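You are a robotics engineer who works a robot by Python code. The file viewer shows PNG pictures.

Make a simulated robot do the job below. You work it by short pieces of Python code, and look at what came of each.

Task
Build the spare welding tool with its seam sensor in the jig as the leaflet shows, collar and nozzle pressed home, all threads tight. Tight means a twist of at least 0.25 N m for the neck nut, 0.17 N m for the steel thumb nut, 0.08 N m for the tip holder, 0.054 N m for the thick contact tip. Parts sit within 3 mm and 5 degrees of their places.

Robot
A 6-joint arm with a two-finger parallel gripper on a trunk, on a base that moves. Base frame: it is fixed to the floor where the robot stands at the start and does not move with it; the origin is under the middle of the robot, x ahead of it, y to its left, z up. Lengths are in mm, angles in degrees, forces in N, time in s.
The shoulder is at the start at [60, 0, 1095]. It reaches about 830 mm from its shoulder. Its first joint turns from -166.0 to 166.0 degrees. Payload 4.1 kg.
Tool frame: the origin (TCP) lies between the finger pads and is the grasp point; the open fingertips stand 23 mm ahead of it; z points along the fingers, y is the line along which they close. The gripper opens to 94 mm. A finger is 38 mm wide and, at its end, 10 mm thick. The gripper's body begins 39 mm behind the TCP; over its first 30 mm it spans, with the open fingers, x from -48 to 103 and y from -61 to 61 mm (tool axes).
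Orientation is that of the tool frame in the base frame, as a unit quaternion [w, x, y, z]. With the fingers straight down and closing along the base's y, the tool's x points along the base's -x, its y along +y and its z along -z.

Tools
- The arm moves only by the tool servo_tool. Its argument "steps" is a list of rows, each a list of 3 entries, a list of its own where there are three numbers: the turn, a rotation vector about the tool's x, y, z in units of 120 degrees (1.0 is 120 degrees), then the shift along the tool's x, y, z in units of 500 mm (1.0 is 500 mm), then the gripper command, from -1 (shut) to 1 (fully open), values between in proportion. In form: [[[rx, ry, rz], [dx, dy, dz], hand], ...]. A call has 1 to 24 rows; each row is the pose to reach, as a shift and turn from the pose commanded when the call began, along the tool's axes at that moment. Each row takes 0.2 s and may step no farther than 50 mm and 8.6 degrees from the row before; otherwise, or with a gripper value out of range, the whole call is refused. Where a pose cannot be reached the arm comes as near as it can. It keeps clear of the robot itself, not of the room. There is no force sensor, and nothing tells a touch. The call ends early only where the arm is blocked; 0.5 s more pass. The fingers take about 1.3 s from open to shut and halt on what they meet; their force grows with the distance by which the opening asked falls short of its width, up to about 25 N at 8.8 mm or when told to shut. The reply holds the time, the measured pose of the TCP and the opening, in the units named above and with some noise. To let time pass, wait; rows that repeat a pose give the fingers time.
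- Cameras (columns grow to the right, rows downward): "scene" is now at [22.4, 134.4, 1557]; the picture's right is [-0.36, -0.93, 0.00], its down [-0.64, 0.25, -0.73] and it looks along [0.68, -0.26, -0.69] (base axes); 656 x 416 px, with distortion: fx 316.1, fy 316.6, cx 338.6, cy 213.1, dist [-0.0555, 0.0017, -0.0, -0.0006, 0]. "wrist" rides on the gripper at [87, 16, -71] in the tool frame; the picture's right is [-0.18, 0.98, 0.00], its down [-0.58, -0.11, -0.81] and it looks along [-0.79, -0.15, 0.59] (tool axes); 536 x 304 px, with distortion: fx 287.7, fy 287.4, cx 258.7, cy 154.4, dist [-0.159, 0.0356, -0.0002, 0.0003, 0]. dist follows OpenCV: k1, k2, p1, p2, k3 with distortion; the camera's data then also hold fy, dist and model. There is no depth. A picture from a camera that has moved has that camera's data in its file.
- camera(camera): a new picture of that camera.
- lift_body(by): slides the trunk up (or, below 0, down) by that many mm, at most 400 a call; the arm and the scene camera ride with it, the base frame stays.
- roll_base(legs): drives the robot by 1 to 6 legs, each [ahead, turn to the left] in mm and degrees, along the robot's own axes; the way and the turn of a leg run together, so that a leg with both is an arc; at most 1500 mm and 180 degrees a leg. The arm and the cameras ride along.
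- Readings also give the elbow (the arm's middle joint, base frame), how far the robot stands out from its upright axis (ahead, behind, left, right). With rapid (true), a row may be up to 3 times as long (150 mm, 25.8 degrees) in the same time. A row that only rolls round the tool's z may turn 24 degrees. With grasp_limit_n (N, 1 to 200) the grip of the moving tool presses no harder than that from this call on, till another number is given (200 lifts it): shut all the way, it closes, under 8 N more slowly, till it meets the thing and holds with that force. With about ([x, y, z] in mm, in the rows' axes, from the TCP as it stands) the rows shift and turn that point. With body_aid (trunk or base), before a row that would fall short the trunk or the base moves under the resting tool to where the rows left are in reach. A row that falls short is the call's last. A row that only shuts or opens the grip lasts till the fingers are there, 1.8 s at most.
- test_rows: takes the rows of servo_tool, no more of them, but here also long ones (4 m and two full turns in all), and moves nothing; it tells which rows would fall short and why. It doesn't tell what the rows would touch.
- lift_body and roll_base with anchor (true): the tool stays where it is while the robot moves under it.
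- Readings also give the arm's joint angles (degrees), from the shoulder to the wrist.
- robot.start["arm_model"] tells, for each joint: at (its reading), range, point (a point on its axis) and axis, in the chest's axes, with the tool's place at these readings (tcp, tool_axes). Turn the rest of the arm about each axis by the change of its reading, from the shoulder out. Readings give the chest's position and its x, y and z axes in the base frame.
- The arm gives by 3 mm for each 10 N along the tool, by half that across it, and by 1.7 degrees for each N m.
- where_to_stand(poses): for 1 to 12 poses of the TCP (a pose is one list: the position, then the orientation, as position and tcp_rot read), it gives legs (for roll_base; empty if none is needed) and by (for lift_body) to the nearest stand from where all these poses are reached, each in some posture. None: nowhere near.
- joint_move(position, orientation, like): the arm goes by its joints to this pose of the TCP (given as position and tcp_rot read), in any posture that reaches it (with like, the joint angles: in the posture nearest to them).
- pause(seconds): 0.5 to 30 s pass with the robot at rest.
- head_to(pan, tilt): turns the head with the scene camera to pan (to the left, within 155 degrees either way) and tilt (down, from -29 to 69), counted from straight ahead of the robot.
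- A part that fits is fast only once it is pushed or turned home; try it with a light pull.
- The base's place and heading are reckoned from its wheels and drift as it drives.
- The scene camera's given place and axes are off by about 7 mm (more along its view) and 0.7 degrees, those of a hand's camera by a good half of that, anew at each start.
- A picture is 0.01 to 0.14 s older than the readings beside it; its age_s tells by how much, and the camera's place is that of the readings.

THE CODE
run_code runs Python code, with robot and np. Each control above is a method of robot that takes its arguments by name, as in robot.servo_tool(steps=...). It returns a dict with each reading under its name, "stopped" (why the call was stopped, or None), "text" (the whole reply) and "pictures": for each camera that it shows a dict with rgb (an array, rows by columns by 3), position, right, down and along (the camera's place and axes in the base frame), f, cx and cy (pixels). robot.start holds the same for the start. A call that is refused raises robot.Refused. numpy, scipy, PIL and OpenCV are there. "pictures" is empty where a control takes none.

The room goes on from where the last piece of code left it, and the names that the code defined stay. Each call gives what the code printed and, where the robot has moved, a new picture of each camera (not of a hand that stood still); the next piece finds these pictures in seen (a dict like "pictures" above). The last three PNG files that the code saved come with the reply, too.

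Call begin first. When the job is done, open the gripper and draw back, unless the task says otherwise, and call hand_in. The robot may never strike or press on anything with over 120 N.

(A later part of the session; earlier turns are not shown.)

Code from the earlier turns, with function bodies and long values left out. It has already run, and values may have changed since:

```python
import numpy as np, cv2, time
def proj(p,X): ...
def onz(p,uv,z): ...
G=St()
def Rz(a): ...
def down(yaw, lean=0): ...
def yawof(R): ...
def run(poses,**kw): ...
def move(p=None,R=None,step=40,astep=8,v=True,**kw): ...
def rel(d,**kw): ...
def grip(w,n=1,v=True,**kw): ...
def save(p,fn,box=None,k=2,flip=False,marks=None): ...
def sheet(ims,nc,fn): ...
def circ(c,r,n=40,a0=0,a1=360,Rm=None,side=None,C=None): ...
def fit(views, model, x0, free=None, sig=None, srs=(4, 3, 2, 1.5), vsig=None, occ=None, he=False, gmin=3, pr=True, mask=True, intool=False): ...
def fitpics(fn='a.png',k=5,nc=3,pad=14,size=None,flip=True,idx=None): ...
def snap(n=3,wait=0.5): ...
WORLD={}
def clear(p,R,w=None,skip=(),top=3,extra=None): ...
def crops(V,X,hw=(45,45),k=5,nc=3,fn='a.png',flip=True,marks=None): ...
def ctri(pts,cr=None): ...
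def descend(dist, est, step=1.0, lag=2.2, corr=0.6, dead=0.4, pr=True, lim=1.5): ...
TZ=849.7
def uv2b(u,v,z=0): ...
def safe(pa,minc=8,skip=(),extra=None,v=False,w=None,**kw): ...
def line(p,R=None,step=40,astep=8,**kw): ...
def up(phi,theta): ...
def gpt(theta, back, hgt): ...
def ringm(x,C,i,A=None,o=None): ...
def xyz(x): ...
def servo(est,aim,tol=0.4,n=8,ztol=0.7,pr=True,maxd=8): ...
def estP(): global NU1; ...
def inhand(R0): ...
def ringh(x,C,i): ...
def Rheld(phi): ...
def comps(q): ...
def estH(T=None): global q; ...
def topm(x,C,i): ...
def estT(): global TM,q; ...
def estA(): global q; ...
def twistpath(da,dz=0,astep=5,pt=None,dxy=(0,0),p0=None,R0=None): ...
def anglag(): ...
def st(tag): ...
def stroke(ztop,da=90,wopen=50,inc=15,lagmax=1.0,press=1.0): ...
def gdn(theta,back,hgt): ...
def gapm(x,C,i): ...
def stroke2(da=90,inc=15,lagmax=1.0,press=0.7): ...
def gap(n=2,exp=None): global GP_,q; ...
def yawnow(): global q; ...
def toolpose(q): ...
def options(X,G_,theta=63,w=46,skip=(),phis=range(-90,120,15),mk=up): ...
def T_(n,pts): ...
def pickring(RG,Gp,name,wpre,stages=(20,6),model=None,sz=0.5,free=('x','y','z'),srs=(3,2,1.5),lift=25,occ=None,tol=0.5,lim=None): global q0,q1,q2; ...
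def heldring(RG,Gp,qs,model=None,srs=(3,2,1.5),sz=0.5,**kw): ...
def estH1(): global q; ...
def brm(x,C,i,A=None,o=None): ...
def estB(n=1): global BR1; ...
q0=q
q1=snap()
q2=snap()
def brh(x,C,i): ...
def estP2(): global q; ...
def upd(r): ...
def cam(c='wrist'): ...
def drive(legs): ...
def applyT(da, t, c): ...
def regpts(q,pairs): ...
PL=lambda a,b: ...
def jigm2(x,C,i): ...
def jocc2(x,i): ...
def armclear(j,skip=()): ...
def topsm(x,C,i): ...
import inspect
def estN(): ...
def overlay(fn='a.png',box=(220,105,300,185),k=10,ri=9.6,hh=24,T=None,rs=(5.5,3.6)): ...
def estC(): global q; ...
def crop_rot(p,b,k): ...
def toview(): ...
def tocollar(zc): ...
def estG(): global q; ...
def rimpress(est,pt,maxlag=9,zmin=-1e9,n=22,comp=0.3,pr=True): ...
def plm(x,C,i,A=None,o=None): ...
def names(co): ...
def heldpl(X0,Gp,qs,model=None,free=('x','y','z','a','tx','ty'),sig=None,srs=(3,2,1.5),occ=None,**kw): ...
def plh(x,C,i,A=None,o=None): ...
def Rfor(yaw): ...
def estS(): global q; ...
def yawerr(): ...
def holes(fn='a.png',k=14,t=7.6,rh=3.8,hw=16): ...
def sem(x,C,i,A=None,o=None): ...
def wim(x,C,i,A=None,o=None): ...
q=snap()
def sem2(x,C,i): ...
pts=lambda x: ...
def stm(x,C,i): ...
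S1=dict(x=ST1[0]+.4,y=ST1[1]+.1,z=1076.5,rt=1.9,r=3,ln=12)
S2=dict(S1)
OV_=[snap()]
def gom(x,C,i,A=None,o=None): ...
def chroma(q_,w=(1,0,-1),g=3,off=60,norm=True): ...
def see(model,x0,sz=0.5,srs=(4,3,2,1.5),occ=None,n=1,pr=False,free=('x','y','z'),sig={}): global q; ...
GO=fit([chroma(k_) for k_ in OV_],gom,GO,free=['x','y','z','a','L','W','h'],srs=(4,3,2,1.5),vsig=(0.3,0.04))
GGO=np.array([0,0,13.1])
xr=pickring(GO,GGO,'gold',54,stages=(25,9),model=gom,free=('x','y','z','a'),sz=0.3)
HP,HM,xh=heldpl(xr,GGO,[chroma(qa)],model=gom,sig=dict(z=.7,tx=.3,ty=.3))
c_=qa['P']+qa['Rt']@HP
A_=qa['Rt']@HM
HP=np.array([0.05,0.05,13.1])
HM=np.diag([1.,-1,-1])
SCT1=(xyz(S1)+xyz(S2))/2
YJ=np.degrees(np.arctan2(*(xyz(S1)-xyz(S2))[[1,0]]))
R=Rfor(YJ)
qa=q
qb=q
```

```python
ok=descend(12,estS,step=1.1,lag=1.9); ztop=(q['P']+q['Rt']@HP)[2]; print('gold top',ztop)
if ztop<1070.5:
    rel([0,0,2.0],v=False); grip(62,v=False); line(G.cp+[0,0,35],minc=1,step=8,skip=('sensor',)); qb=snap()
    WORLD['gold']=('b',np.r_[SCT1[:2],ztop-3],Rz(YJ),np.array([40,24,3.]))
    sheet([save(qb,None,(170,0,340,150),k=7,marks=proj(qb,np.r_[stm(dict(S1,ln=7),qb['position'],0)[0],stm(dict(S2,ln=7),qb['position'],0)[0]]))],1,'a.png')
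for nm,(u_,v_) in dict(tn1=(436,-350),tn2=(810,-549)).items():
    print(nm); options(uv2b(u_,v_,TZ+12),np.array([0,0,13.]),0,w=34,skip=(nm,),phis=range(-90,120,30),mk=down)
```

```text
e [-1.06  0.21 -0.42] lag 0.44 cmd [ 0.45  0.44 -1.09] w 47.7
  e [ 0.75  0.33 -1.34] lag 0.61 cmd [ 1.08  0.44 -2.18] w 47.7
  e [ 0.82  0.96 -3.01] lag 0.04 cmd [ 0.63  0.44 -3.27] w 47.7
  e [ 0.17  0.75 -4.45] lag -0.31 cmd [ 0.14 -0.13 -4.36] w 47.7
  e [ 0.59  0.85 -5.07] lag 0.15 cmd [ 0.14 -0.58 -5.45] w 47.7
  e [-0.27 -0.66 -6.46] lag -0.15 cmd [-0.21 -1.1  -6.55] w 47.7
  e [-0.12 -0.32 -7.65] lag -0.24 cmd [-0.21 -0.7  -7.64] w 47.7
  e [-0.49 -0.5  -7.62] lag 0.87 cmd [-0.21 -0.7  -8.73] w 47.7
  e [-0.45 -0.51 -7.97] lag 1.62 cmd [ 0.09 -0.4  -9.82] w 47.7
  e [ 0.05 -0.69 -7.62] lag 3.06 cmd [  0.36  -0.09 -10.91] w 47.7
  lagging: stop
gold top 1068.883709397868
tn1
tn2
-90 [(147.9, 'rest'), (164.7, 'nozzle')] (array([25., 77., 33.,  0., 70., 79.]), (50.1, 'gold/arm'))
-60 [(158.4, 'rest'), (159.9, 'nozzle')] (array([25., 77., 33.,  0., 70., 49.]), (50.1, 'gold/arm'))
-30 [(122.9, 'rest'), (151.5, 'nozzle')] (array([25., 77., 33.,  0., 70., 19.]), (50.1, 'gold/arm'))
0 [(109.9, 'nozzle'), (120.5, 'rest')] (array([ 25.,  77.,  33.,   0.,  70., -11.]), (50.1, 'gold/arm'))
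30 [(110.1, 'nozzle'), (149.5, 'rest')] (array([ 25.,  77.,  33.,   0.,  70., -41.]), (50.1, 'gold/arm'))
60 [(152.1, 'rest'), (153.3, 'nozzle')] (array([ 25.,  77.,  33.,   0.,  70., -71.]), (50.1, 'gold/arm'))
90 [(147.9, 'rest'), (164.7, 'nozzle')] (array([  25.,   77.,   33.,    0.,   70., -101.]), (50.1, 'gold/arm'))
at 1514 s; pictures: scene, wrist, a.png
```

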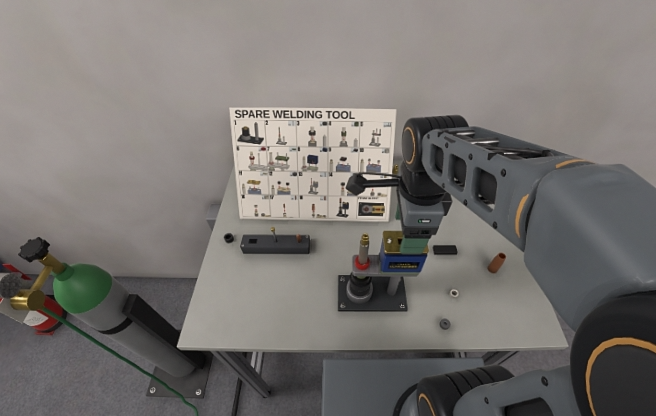

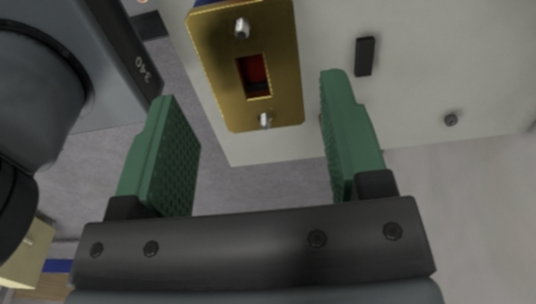

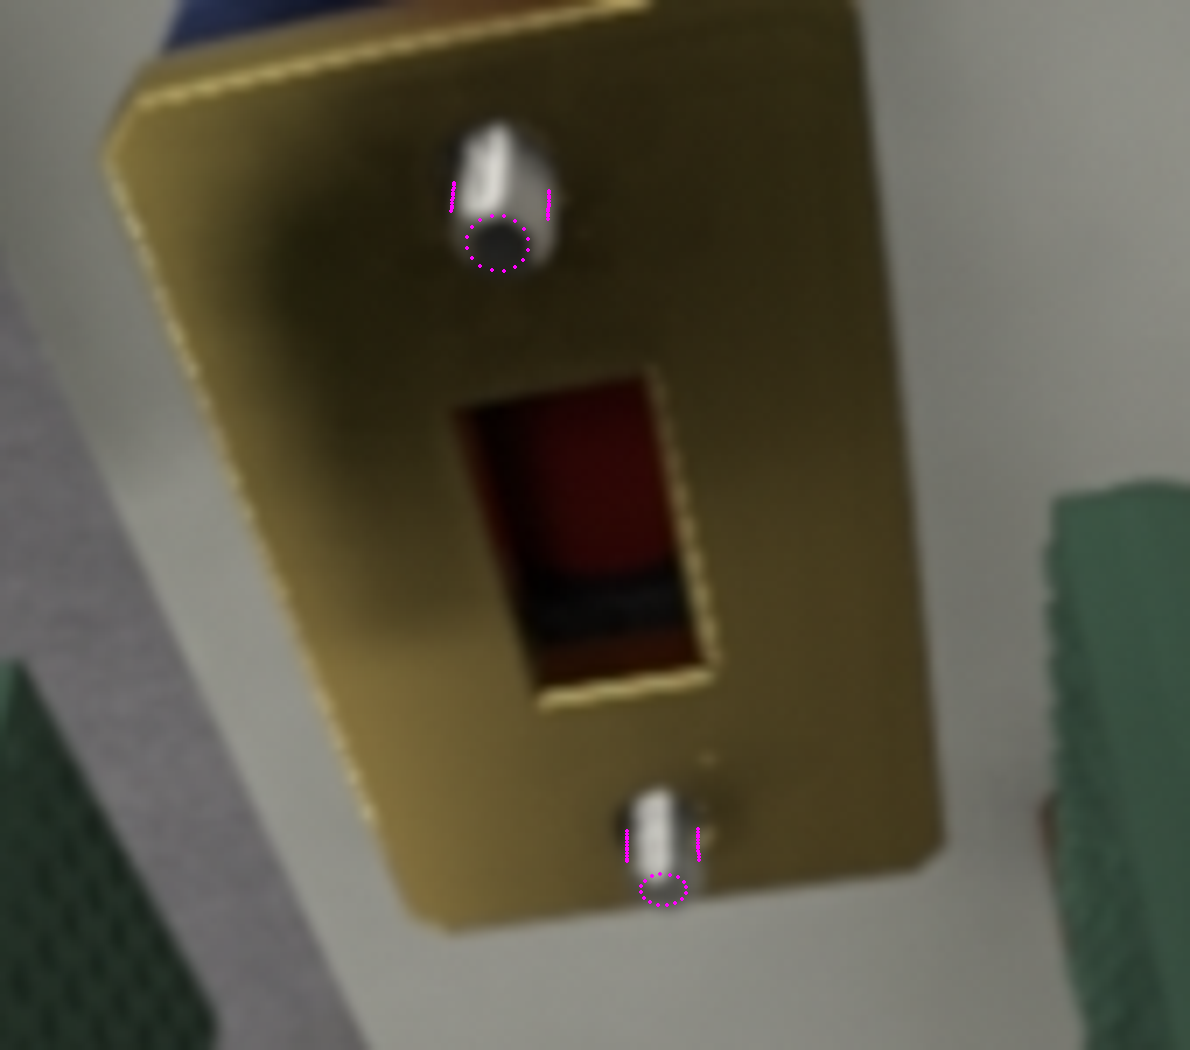

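```python
T2_=uv2b(810,-549,TZ+12); grip(40,v=False)
line(np.r_[G.cp[:2],1140],minc=5)
line(uv2b(680,-450,1100),up(YJ,0),minc=15); print(G.j)
line(uv2b(700,-470,1000),up(YJ+55,0),minc=15); line(uv2b(740,-500,950),down(-12),minc=15); print(G.j)
line(T2_+[0,0,75]+Rz(-12)@[-15,0,0],down(-12,20),minc=15); NV_=[snap()]; print(G.j)
line(T2_+[0,0,40],down(-12),minc=10); NV_.append(snap()); print(G.j)
crops(NV_,T2_,hw=(35,35),k=11,nc=2)
```

```text
[20.5 24.   0.  87.4  0.4 68.8 69.6]
[23.  47.4  0.  75.3  0.3 57.2  2.3]
[24.3 51.4  0.  72.4 -0.4 36.2  1.4]
[24.7 73.8  0.  34.   0.2 72.1  0.7]
at 1524 s; pictures: scene, wrist, a.png
```

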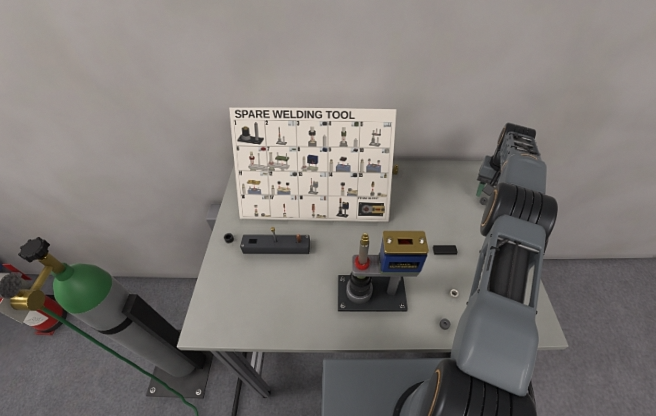

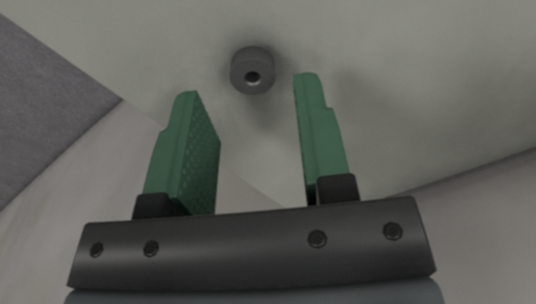

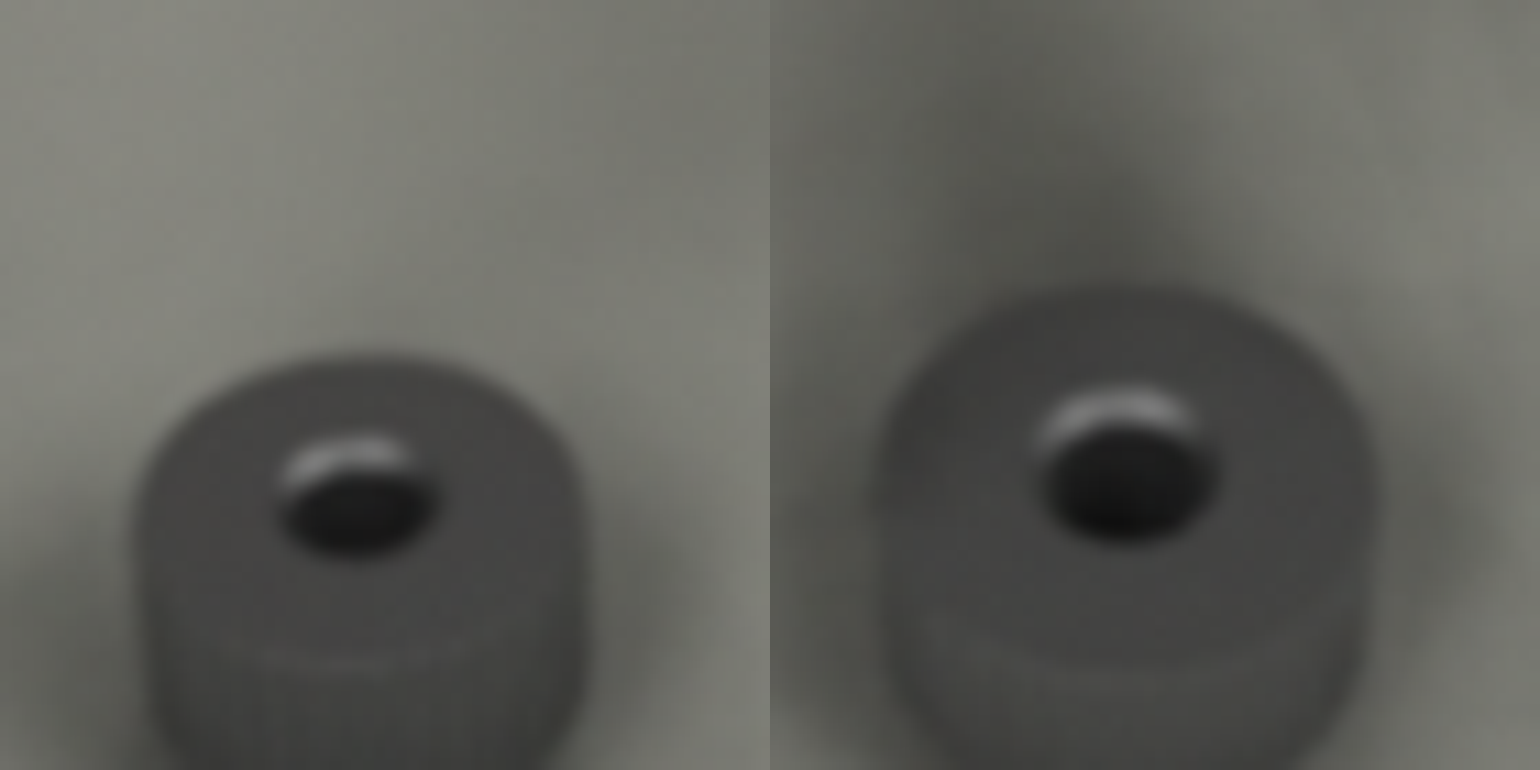

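```python
t_=ctri([(358,505),(1128,478)]); print(t_); t_=t_[0]
TN=dict(x=t_[0],y=t_[1],z=t_[2],r=11,h=t_[2]-TZ,ri=4.1)
TN=fit(NV_,ringm,TN,free=['x','y','z','r','h','ri'],srs=(4,3,2,1.5),vsig=(0.3,0.04)); fitpics(k=10,nc=2)
```

```text
(array([ 909.35, -342.2 ,  863.49]), [0.16, 0.16])
x=909.65(1.59) y=-342.26(0.70) z=863.48(1.83) r=11.08(0.19) h=10.85(0.37) ri=3.82(0.11) | n 149 med 0.05
view corr [[-0.03 -0.12  0.12 -0.   -0.   -0.  ]
 [ 0.03  0.12 -0.12  0.    0.   -0.  ]]
at 1524 s; pictures: a.png
```

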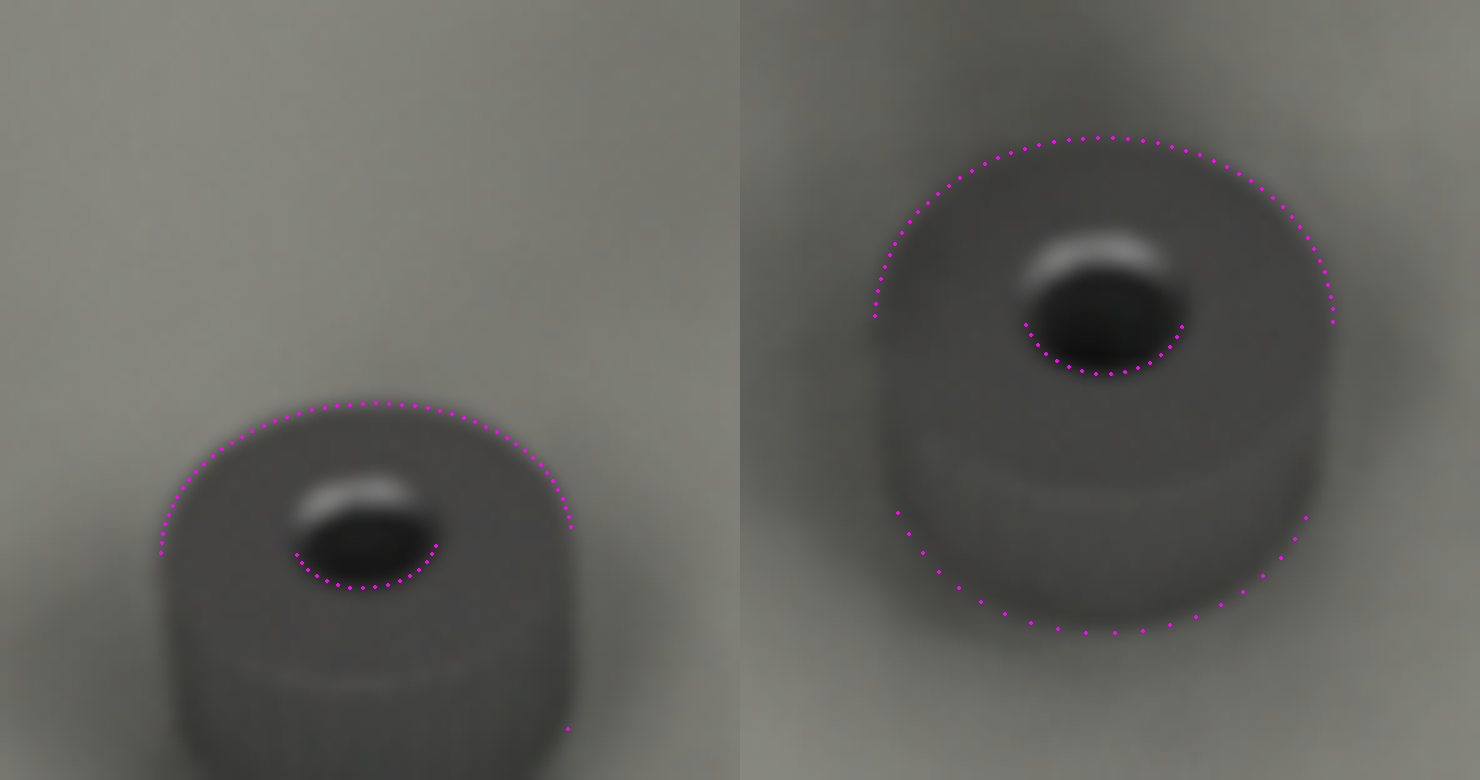

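```python
def ringt(x,C,i): return ringm(dict(x,z=TZ+x['h']),C,i)
TN=fit(NV_,ringt,dict(TN,x=TN['x']+2,y=TN['y']-.5,h=11.3),free=['x','y','r','h','ri'],srs=(4,3,2,1.5),vsig=(0.3,0.04)); TN['z']=TZ+TN['h']
GT=np.array([0,0,22.6-TN['h']+2.0])
xr=pickring(TN,GT,'tn2',28,stages=(20,6),sz=0.2,srs=(3,2,1.5),tol=0.35,lift=15)
HP,HA=heldring(TN,GT,[q2],sz=0.4); print(HP,HA); fitpics(k=10,fn='b.png')
sheet([save(k_,None,(200,60,310,170),k=5) for k_ in (q0,q1,q2)],3,'a.png')
```

```text
x=911.84(0.32) y=-343.18(0.24) r=11.32(0.08) h=11.24(0.27) ri=3.92(0.08) | n 149 med 0.07
view corr [[-0.24 -0.08 -0.08 -0.    0.   -0.  ]
 [ 0.24  0.08  0.03  0.   -0.   -0.  ]]
at [-0.03 -0.53  0.31] [ 911.94 -343.01  861.08]
grip p [ 911.24 -343.4   875.2 ] yaw -11.9 w 20.5 e [ 0.42  0.4  -0.71] ea [ 0.1  -0.13  0.09] j [24.6 74.5 37.4  0.2 68.   0.8]
x=-0.26(0.28) y=-0.77(0.17) z=-0.27(0.28) | n 52 med 0.06
[ 0.1  -0.8  13.63] [-0.  0. -1.]
at 1541 s; pictures: scene, wrist, b.png, a.png
```

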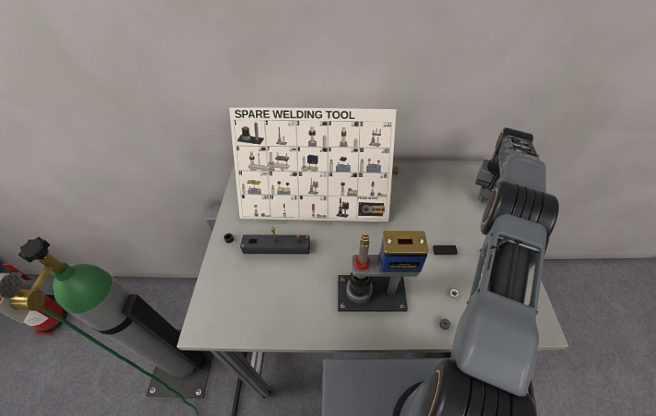

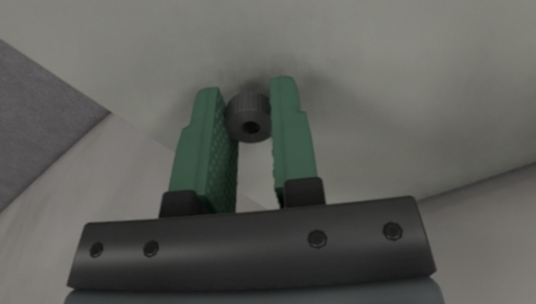

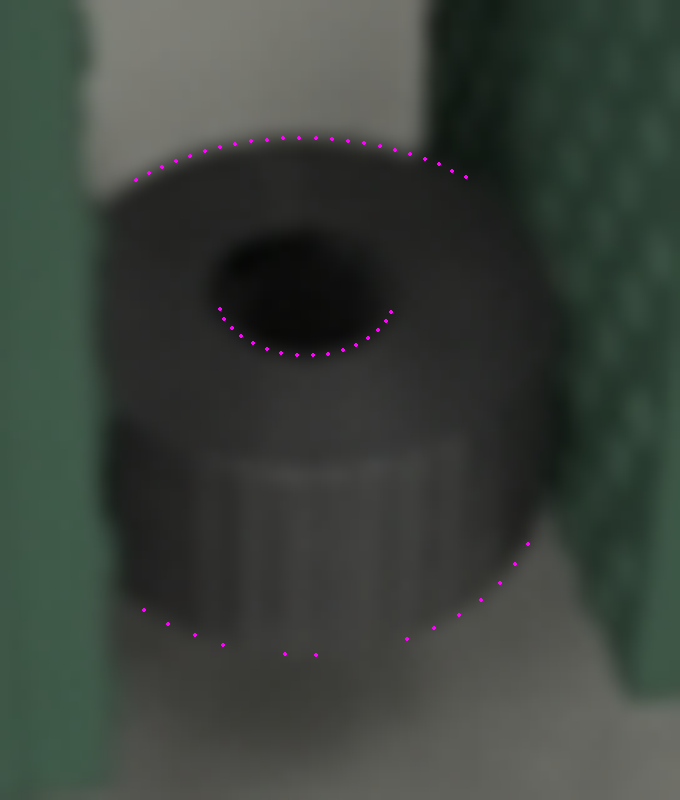

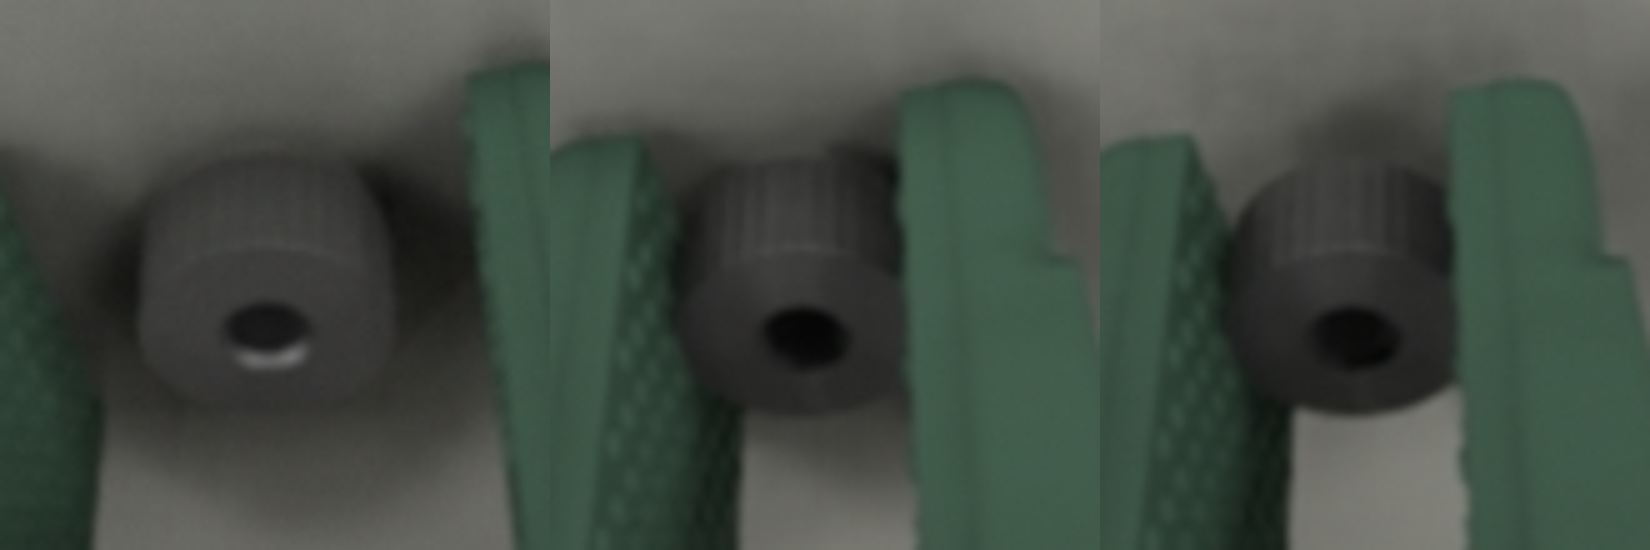

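```python
line(uv2b(740,-500,960),down(-12),minc=10); line(uv2b(640,-400,1140),down(10),minc=15)
pT=xyz(S2)+[0,0,55]
line(pT-down(60)@HP,down(60),minc=15); line(pT-down(120)@HP,down(120),minc=15); line(pT-down(165)@HP,down(165),minc=15); print(G.j)
line(xyz(S2)+[0,0,32]-G.cR@HP,minc=5,step=10); qa=snap()
HPb,_=heldring(TN,GT,[qa],sz=0.4); print(HPb); fitpics(k=8,fn='b.png')
sheet([save(qa,None,(200,30,300,150),k=8,marks=proj(qa,stm(dict(S2,ln=7),qa['position'],0)[0])),save(qa,None,(200,30,300,150),k=8)],2,'a.png')
for y_ in range(165,-150,-45): print(y_,clear(xyz(S2)+[0,0,4]-down(y_)@HP,down(y_),30,('gold','st2')),clear(xyz(S1)+[0,0,4]-down(y_)@HP,down(y_),30,('gold','st1'))[:2])
```

```text
[  -2.7  -14.     0.   124.5    0.1   69.5 -148.7]
x=-0.34(0.26) y=-0.92(0.15) z=-0.22(0.26) | n 52 med 0.10
[ 0.14 -0.97 13.58]
165 [(10.9, 'spb'), (11.1, 'filt'), (18.1, 'sensor')] [(3.0, 'neck'), (10.9, 'spa')]
120 [(10.9, 'spb'), (11.1, 'filt'), (18.1, 'sensor')] [(10.9, 'spa'), (11.1, 'filt')]
75 [(10.9, 'spb'), (11.1, 'filt'), (18.1, 'sensor')] [(10.9, 'spa'), (11.1, 'filt')]
30 [(10.9, 'spb'), (11.1, 'filt'), (18.1, 'sensor')] [(4.6, 'neck'), (10.9, 'spa')]
-15 [(10.9, 'spb'), (11.1, 'filt'), (18.1, 'sensor')] [(1.7, 'neck'), (10.9, 'spa')]
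-60 [(10.9, 'spb'), (11.1, 'filt'), (18.1, 'sensor')] [(10.9, 'spa'), (11.1, 'filt')]
-105 [(10.9, 'spb'), (11.1, 'filt'), (18.1, 'sensor')] [(10.9, 'spa'), (11.1, 'filt')]
at 1551 s; pictures: scene, wrist, b.png, a.png
```

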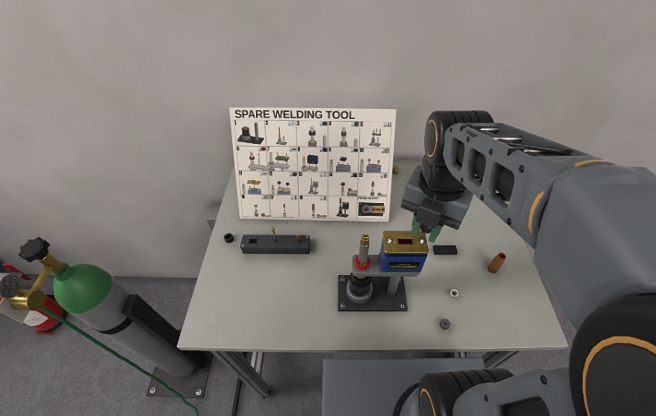

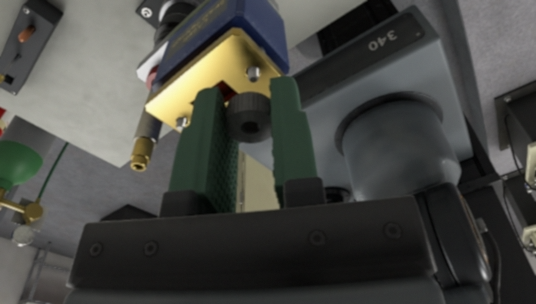

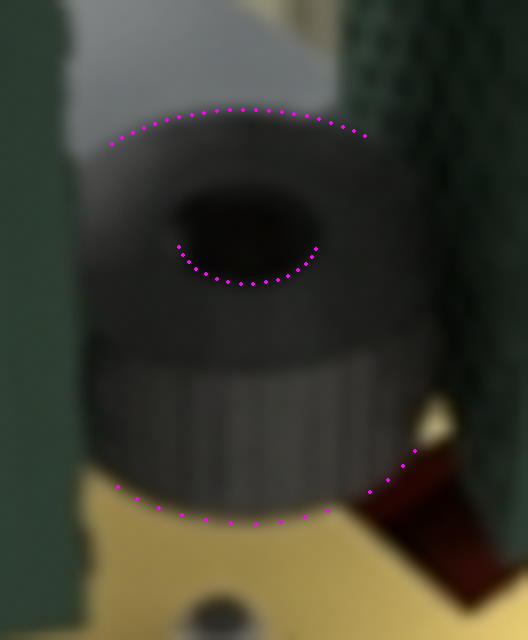

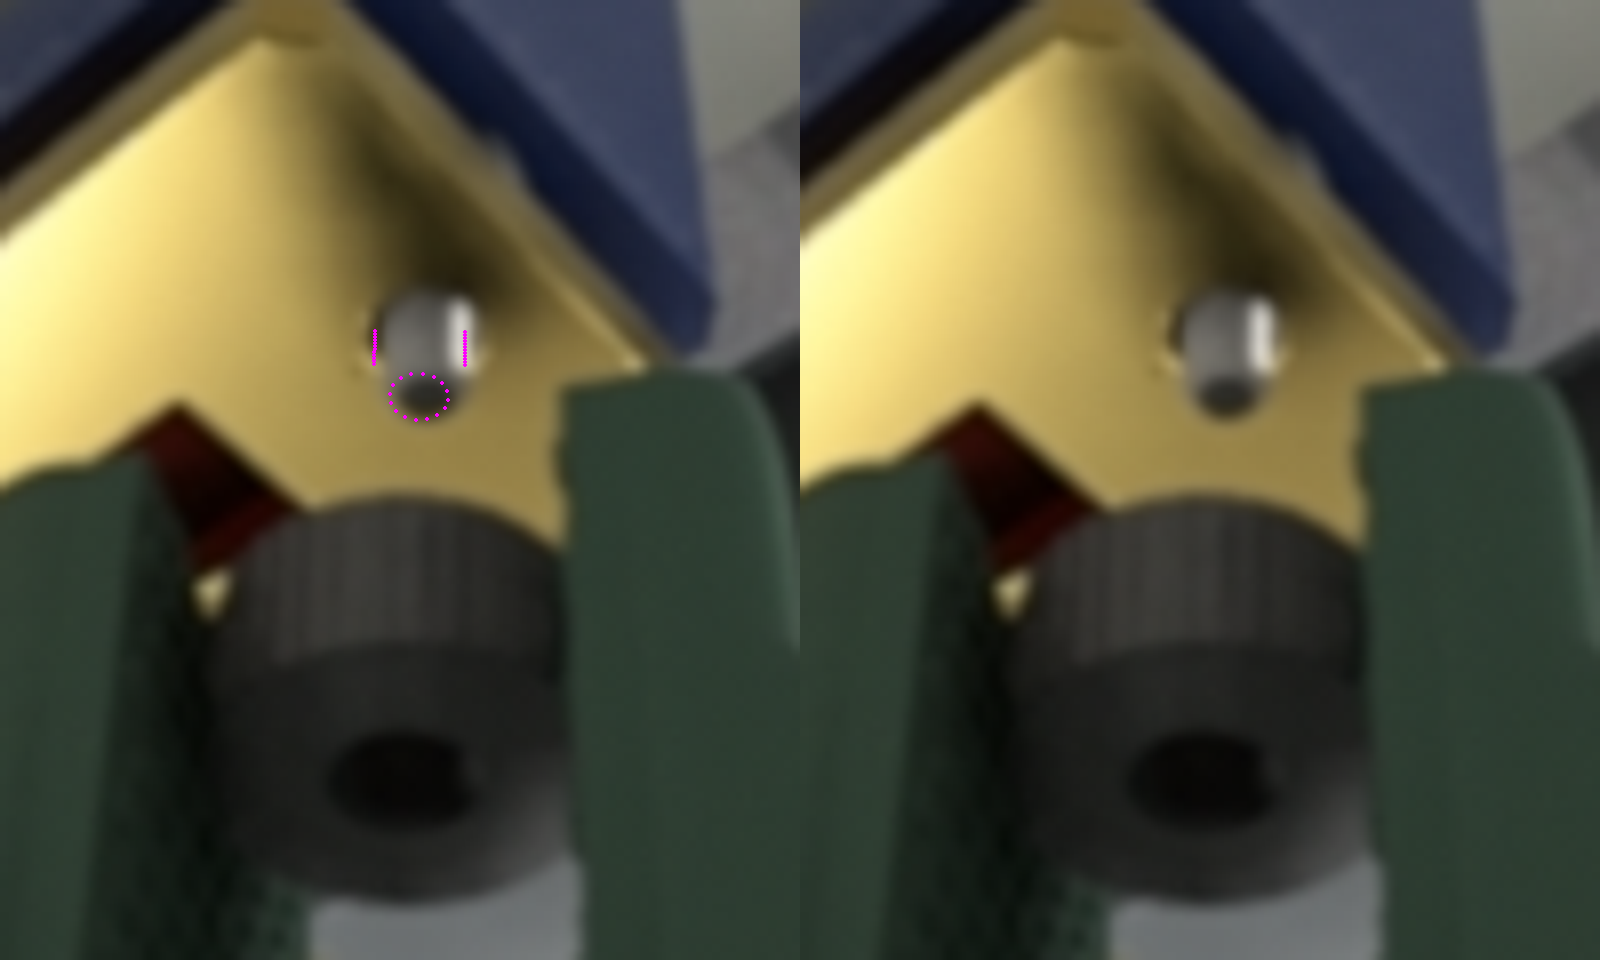

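```python
pp=proj(qa,xyz(S2)[None])[0]; dS=onz(qa,pp+[.9,.1],S2['z'])-xyz(S2); print(dS)
HP=(HP+HPb)/2; SCT1=xyz(S2)+dS
e=estS(); rel([-e[0],-e[1],19-e[2]],step=6,v=False); servo(estS,[0,0,13.5],tol=0.35,maxd=8,pr=False)
ok=descend(11,estS,step=1.0,lag=2.0); print(anglag())
sheet([save(q,None,(200,50,310,160),k=8)],1,'a.png')
```

```text
[-0.27 -0.39  0.  ]
  e [-0.21  0.24 12.35] lag 0.01 cmd [ 0.  0. -1.] w 20.5
  e [-0.51  0.7  10.92] lag -0.42 cmd [ 0.  0. -2.] w 20.5
  e [ 0.58  0.74 11.11] lag 0.76 cmd [ 0.31 -0.42 -3.  ] w 20.5
  e [ 0.43  0.51 11.05] lag 1.71 cmd [-0.04 -0.86 -4.  ] w 20.5
  e [-0.48  0.49 11.1 ] lag 2.76 cmd [-0.3  -1.17 -5.  ] w 20.5
  lagging: stop
[ 0.07 -0.03 -0.15]
at 1560 s; pictures: scene, wrist, a.png
```

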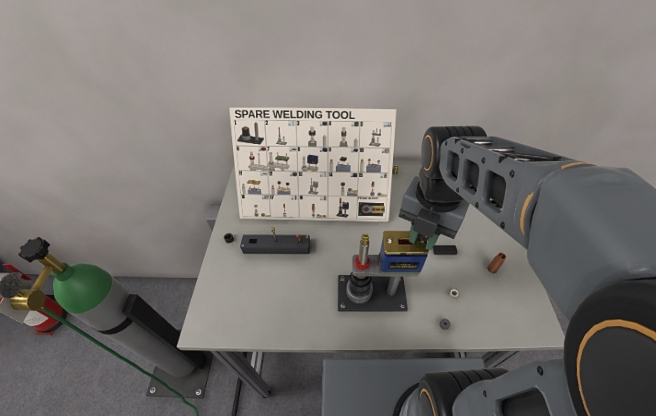

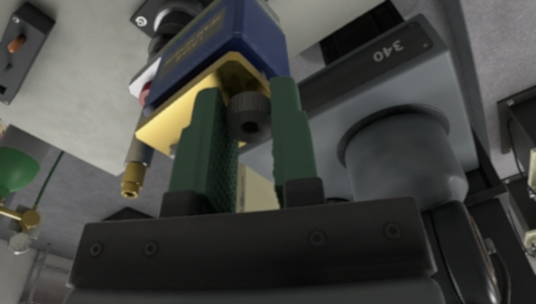

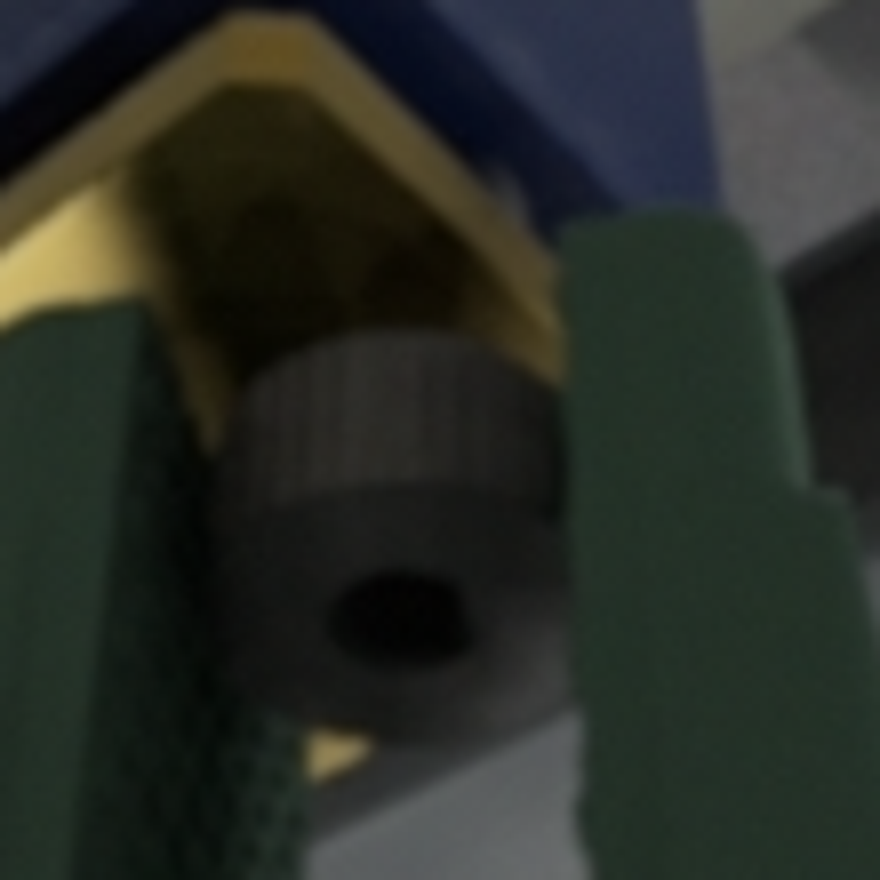

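```python
def turn(da,chunk=60,pre=1.8,pitch=1.0,pr=True,maxlag=0.6,corr=0.5,astep=7.5,n=2):
    global q
    nch=int(np.ceil(abs(da)/chunk)); e=estS()
    for k in range(nch):
        cz=(G.cp+G.cR@HP-SCT1); dz=(e[2]-pre-pitch*abs(da)/nch/360)-cz[2]; dz=np.clip(dz,-1.5,1.5)
        cxy=-e[:2]*corr*(np.abs(e[:2])>0.5); cxy=np.clip(cz[:2]+cxy,-1.5,1.5)-cz[:2]
        run(twistpath(da/nch,dz,astep=astep,dxy=cxy)); q=snap(n,wait=0.5); e=q['P']+q['Rt']@HP-SCT1; al=anglag()
        if pr: print('  yaw %.0f'%yawof(G.cR),'j7 %.0f'%G.j[-1],e,'cmd',G.cp+G.cR@HP-SCT1,'alag',al,'w',G.w)
    return e
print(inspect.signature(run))
e=turn(-300)
sheet([save(q,None,(200,50,310,160),k=8)],1,'a.png')
```

```text
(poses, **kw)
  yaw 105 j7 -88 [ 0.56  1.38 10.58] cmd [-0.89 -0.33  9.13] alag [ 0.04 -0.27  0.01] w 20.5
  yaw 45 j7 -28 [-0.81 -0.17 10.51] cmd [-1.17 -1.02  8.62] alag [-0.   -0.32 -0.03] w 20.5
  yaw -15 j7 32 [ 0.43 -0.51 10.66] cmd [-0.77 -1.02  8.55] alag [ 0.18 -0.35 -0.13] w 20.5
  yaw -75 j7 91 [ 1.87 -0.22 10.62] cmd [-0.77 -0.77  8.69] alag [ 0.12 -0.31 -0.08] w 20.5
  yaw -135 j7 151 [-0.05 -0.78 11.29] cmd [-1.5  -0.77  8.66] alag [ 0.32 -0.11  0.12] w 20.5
at 1573 s; pictures: scene, wrist, a.png
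```

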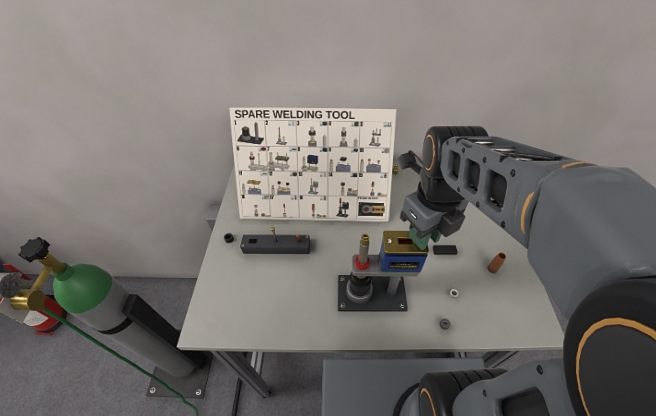

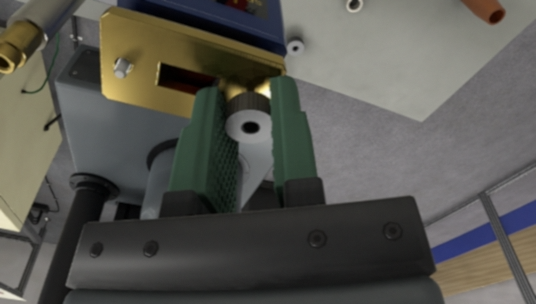

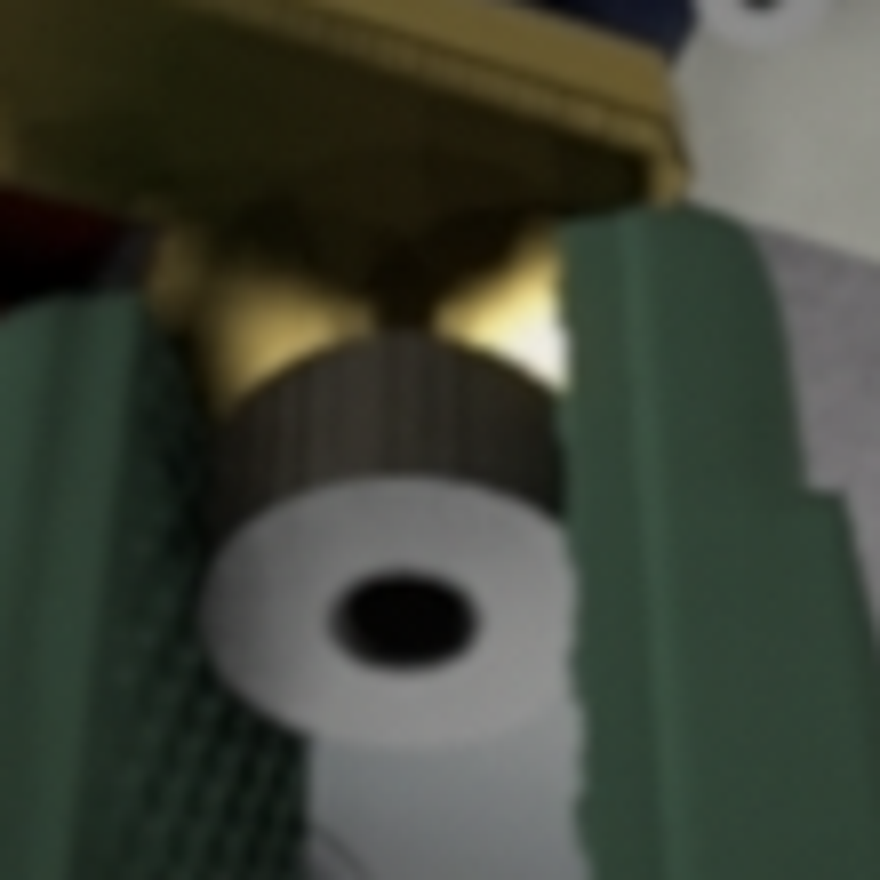

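```python
c0=SCT1+[0,0,9.3]-G.cR@HP; ims=[]
for d in [(0,0),(1.5,0),(0,0),(-1.5,0),(0,0),(0,1.5),(0,0),(0,-1.5),(0,0)]:
    move(c0+[d[0],d[1],0],v=False); q=snap(3,wait=0.5); e=q['P']+q['Rt']@HP-SCT1
    print(d,e,'raw',G.p+G.R@HP-SCT1,anglag()); ims.append(save(q,None,(100,20,320,150),k=3))
sheet(ims,3,'a.png')
```

```text
(0, 0) [ 0.32 -0.48 10.81] raw [-0.71  0.08 10.3 ] [0.25 0.   0.18]
(1.5, 0) [ 2.4  -0.67 11.04] raw [ 2.45  0.8  10.5 ] [0.38 0.12 0.13]
(0, 0) [ 1.1  -0.76 11.39] raw [ 1.49 -0.52 11.6 ] [ 0.24 -0.01  0.2 ]
(-1.5, 0) [ 0.28 -0.26 11.25] raw [ 0.01 -0.01 11.4 ] [ 0.22 -0.15  0.21]
(0, 0) [ 0.52 -0.38 11.25] raw [ 0.18 -0.12 11.4 ] [ 0.26 -0.06  0.2 ]
(0, 1.5) [ 0.08  1.03 11.21] raw [-1.02  0.87 11.2 ] [ 0.26 -0.04  0.17]
(0, 0) [ 0.24  0.5  11.19] raw [-0.94  0.62 11.1 ] [0.38 0.   0.2 ]
(0, -1.5) [ 0.69 -0.5  11.4 ] raw [-0.14  0.43 11.1 ] [0.47 0.04 0.17]
(0, 0) [ 0.59 -0.03 11.12] raw [-0.12  0.38 11.1 ] [0.34 0.03 0.19]
at 1582 s; pictures: scene, wrist, a.png
```

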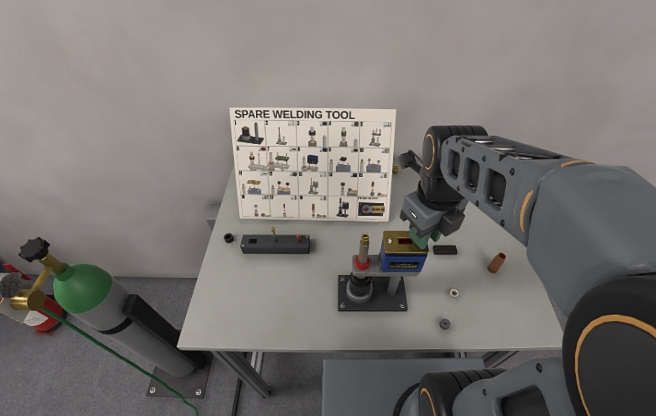

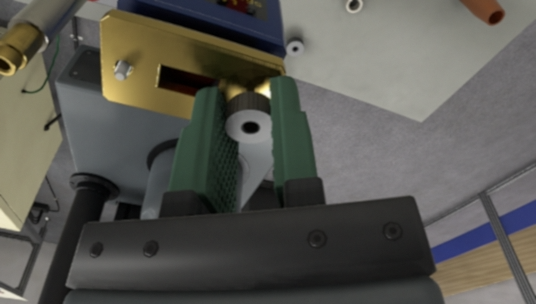

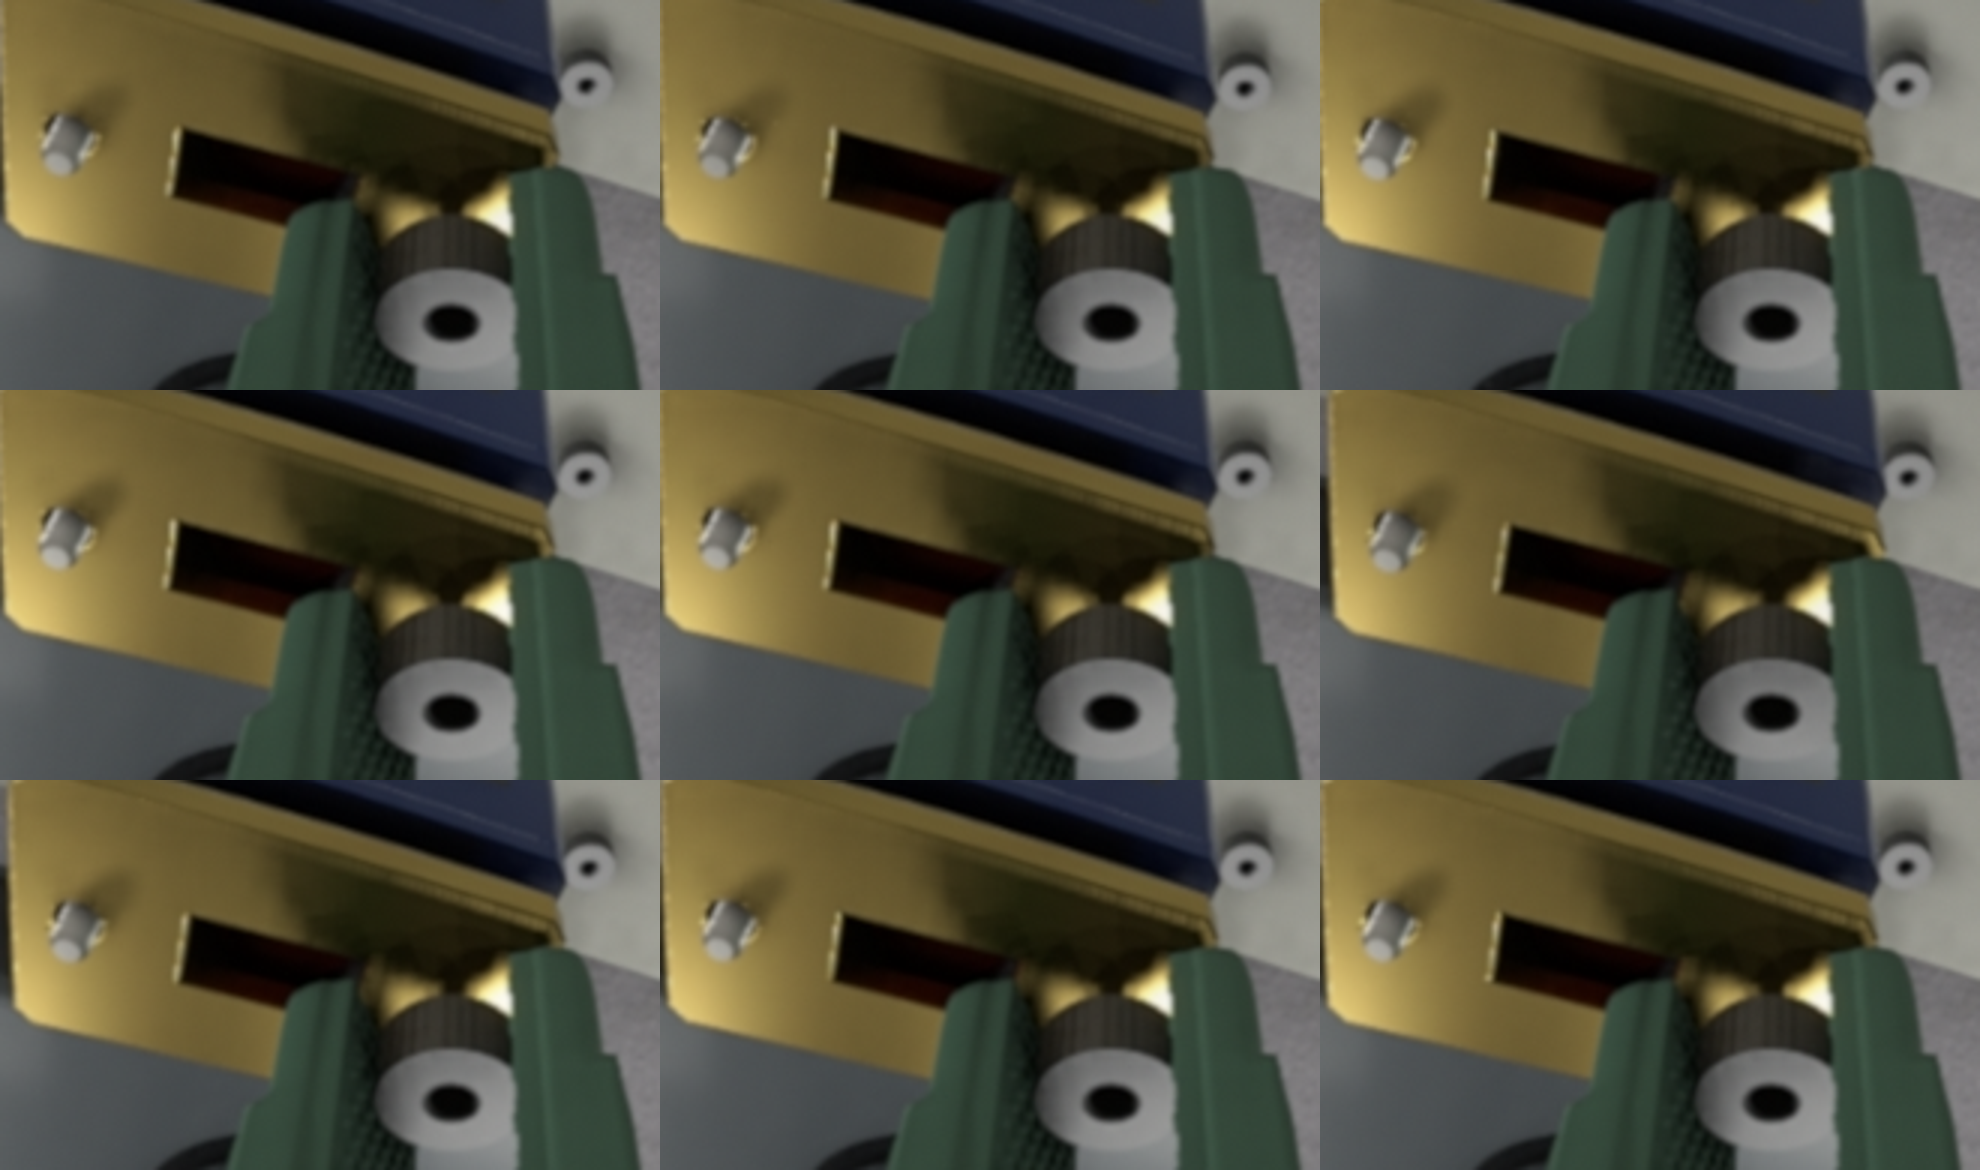

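```python
for k in range(4):
    rel([0,0,1],v=False); e=estS(); print(e,'cmd',(G.cp+G.cR@HP-SCT1))
    if e[2]<(G.cp+G.cR@HP-SCT1)[2]-1.3: print('held'); break
else:
    rel([0,0,17],step=6,v=False); qa=snap(); HPb,_=heldring(TN,GT,[qa],sz=0.4); print(HPb); fitpics(k=8,fn='b.png')
    SS=dict(S2,ln=7,x=SCT1[0],y=SCT1[1])
    sheet([save(qa,None,(200,30,300,150),k=8,marks=proj(qa,stm(SS,qa['position'],0)[0])),save(qa,None,(200,30,300,150),k=8)],2,'a.png')
```

```text
[ 1.48 -0.31 10.95] cmd [ 0.   0.  10.3]
[ 0.76  0.52 11.18] cmd [ 0.   0.  11.3]
[ 0.46  0.11 11.12] cmd [ 0.   0.  12.3]
[ 0.72  0.24 12.12] cmd [ 0.   0.  13.3]
x=-0.30(0.25) y=-0.73(0.15) z=0.01(0.26) | n 53 med 0.08
[ 0.14 -0.77 13.35]
at 1587 s; pictures: scene, wrist, b.png, a.png
```

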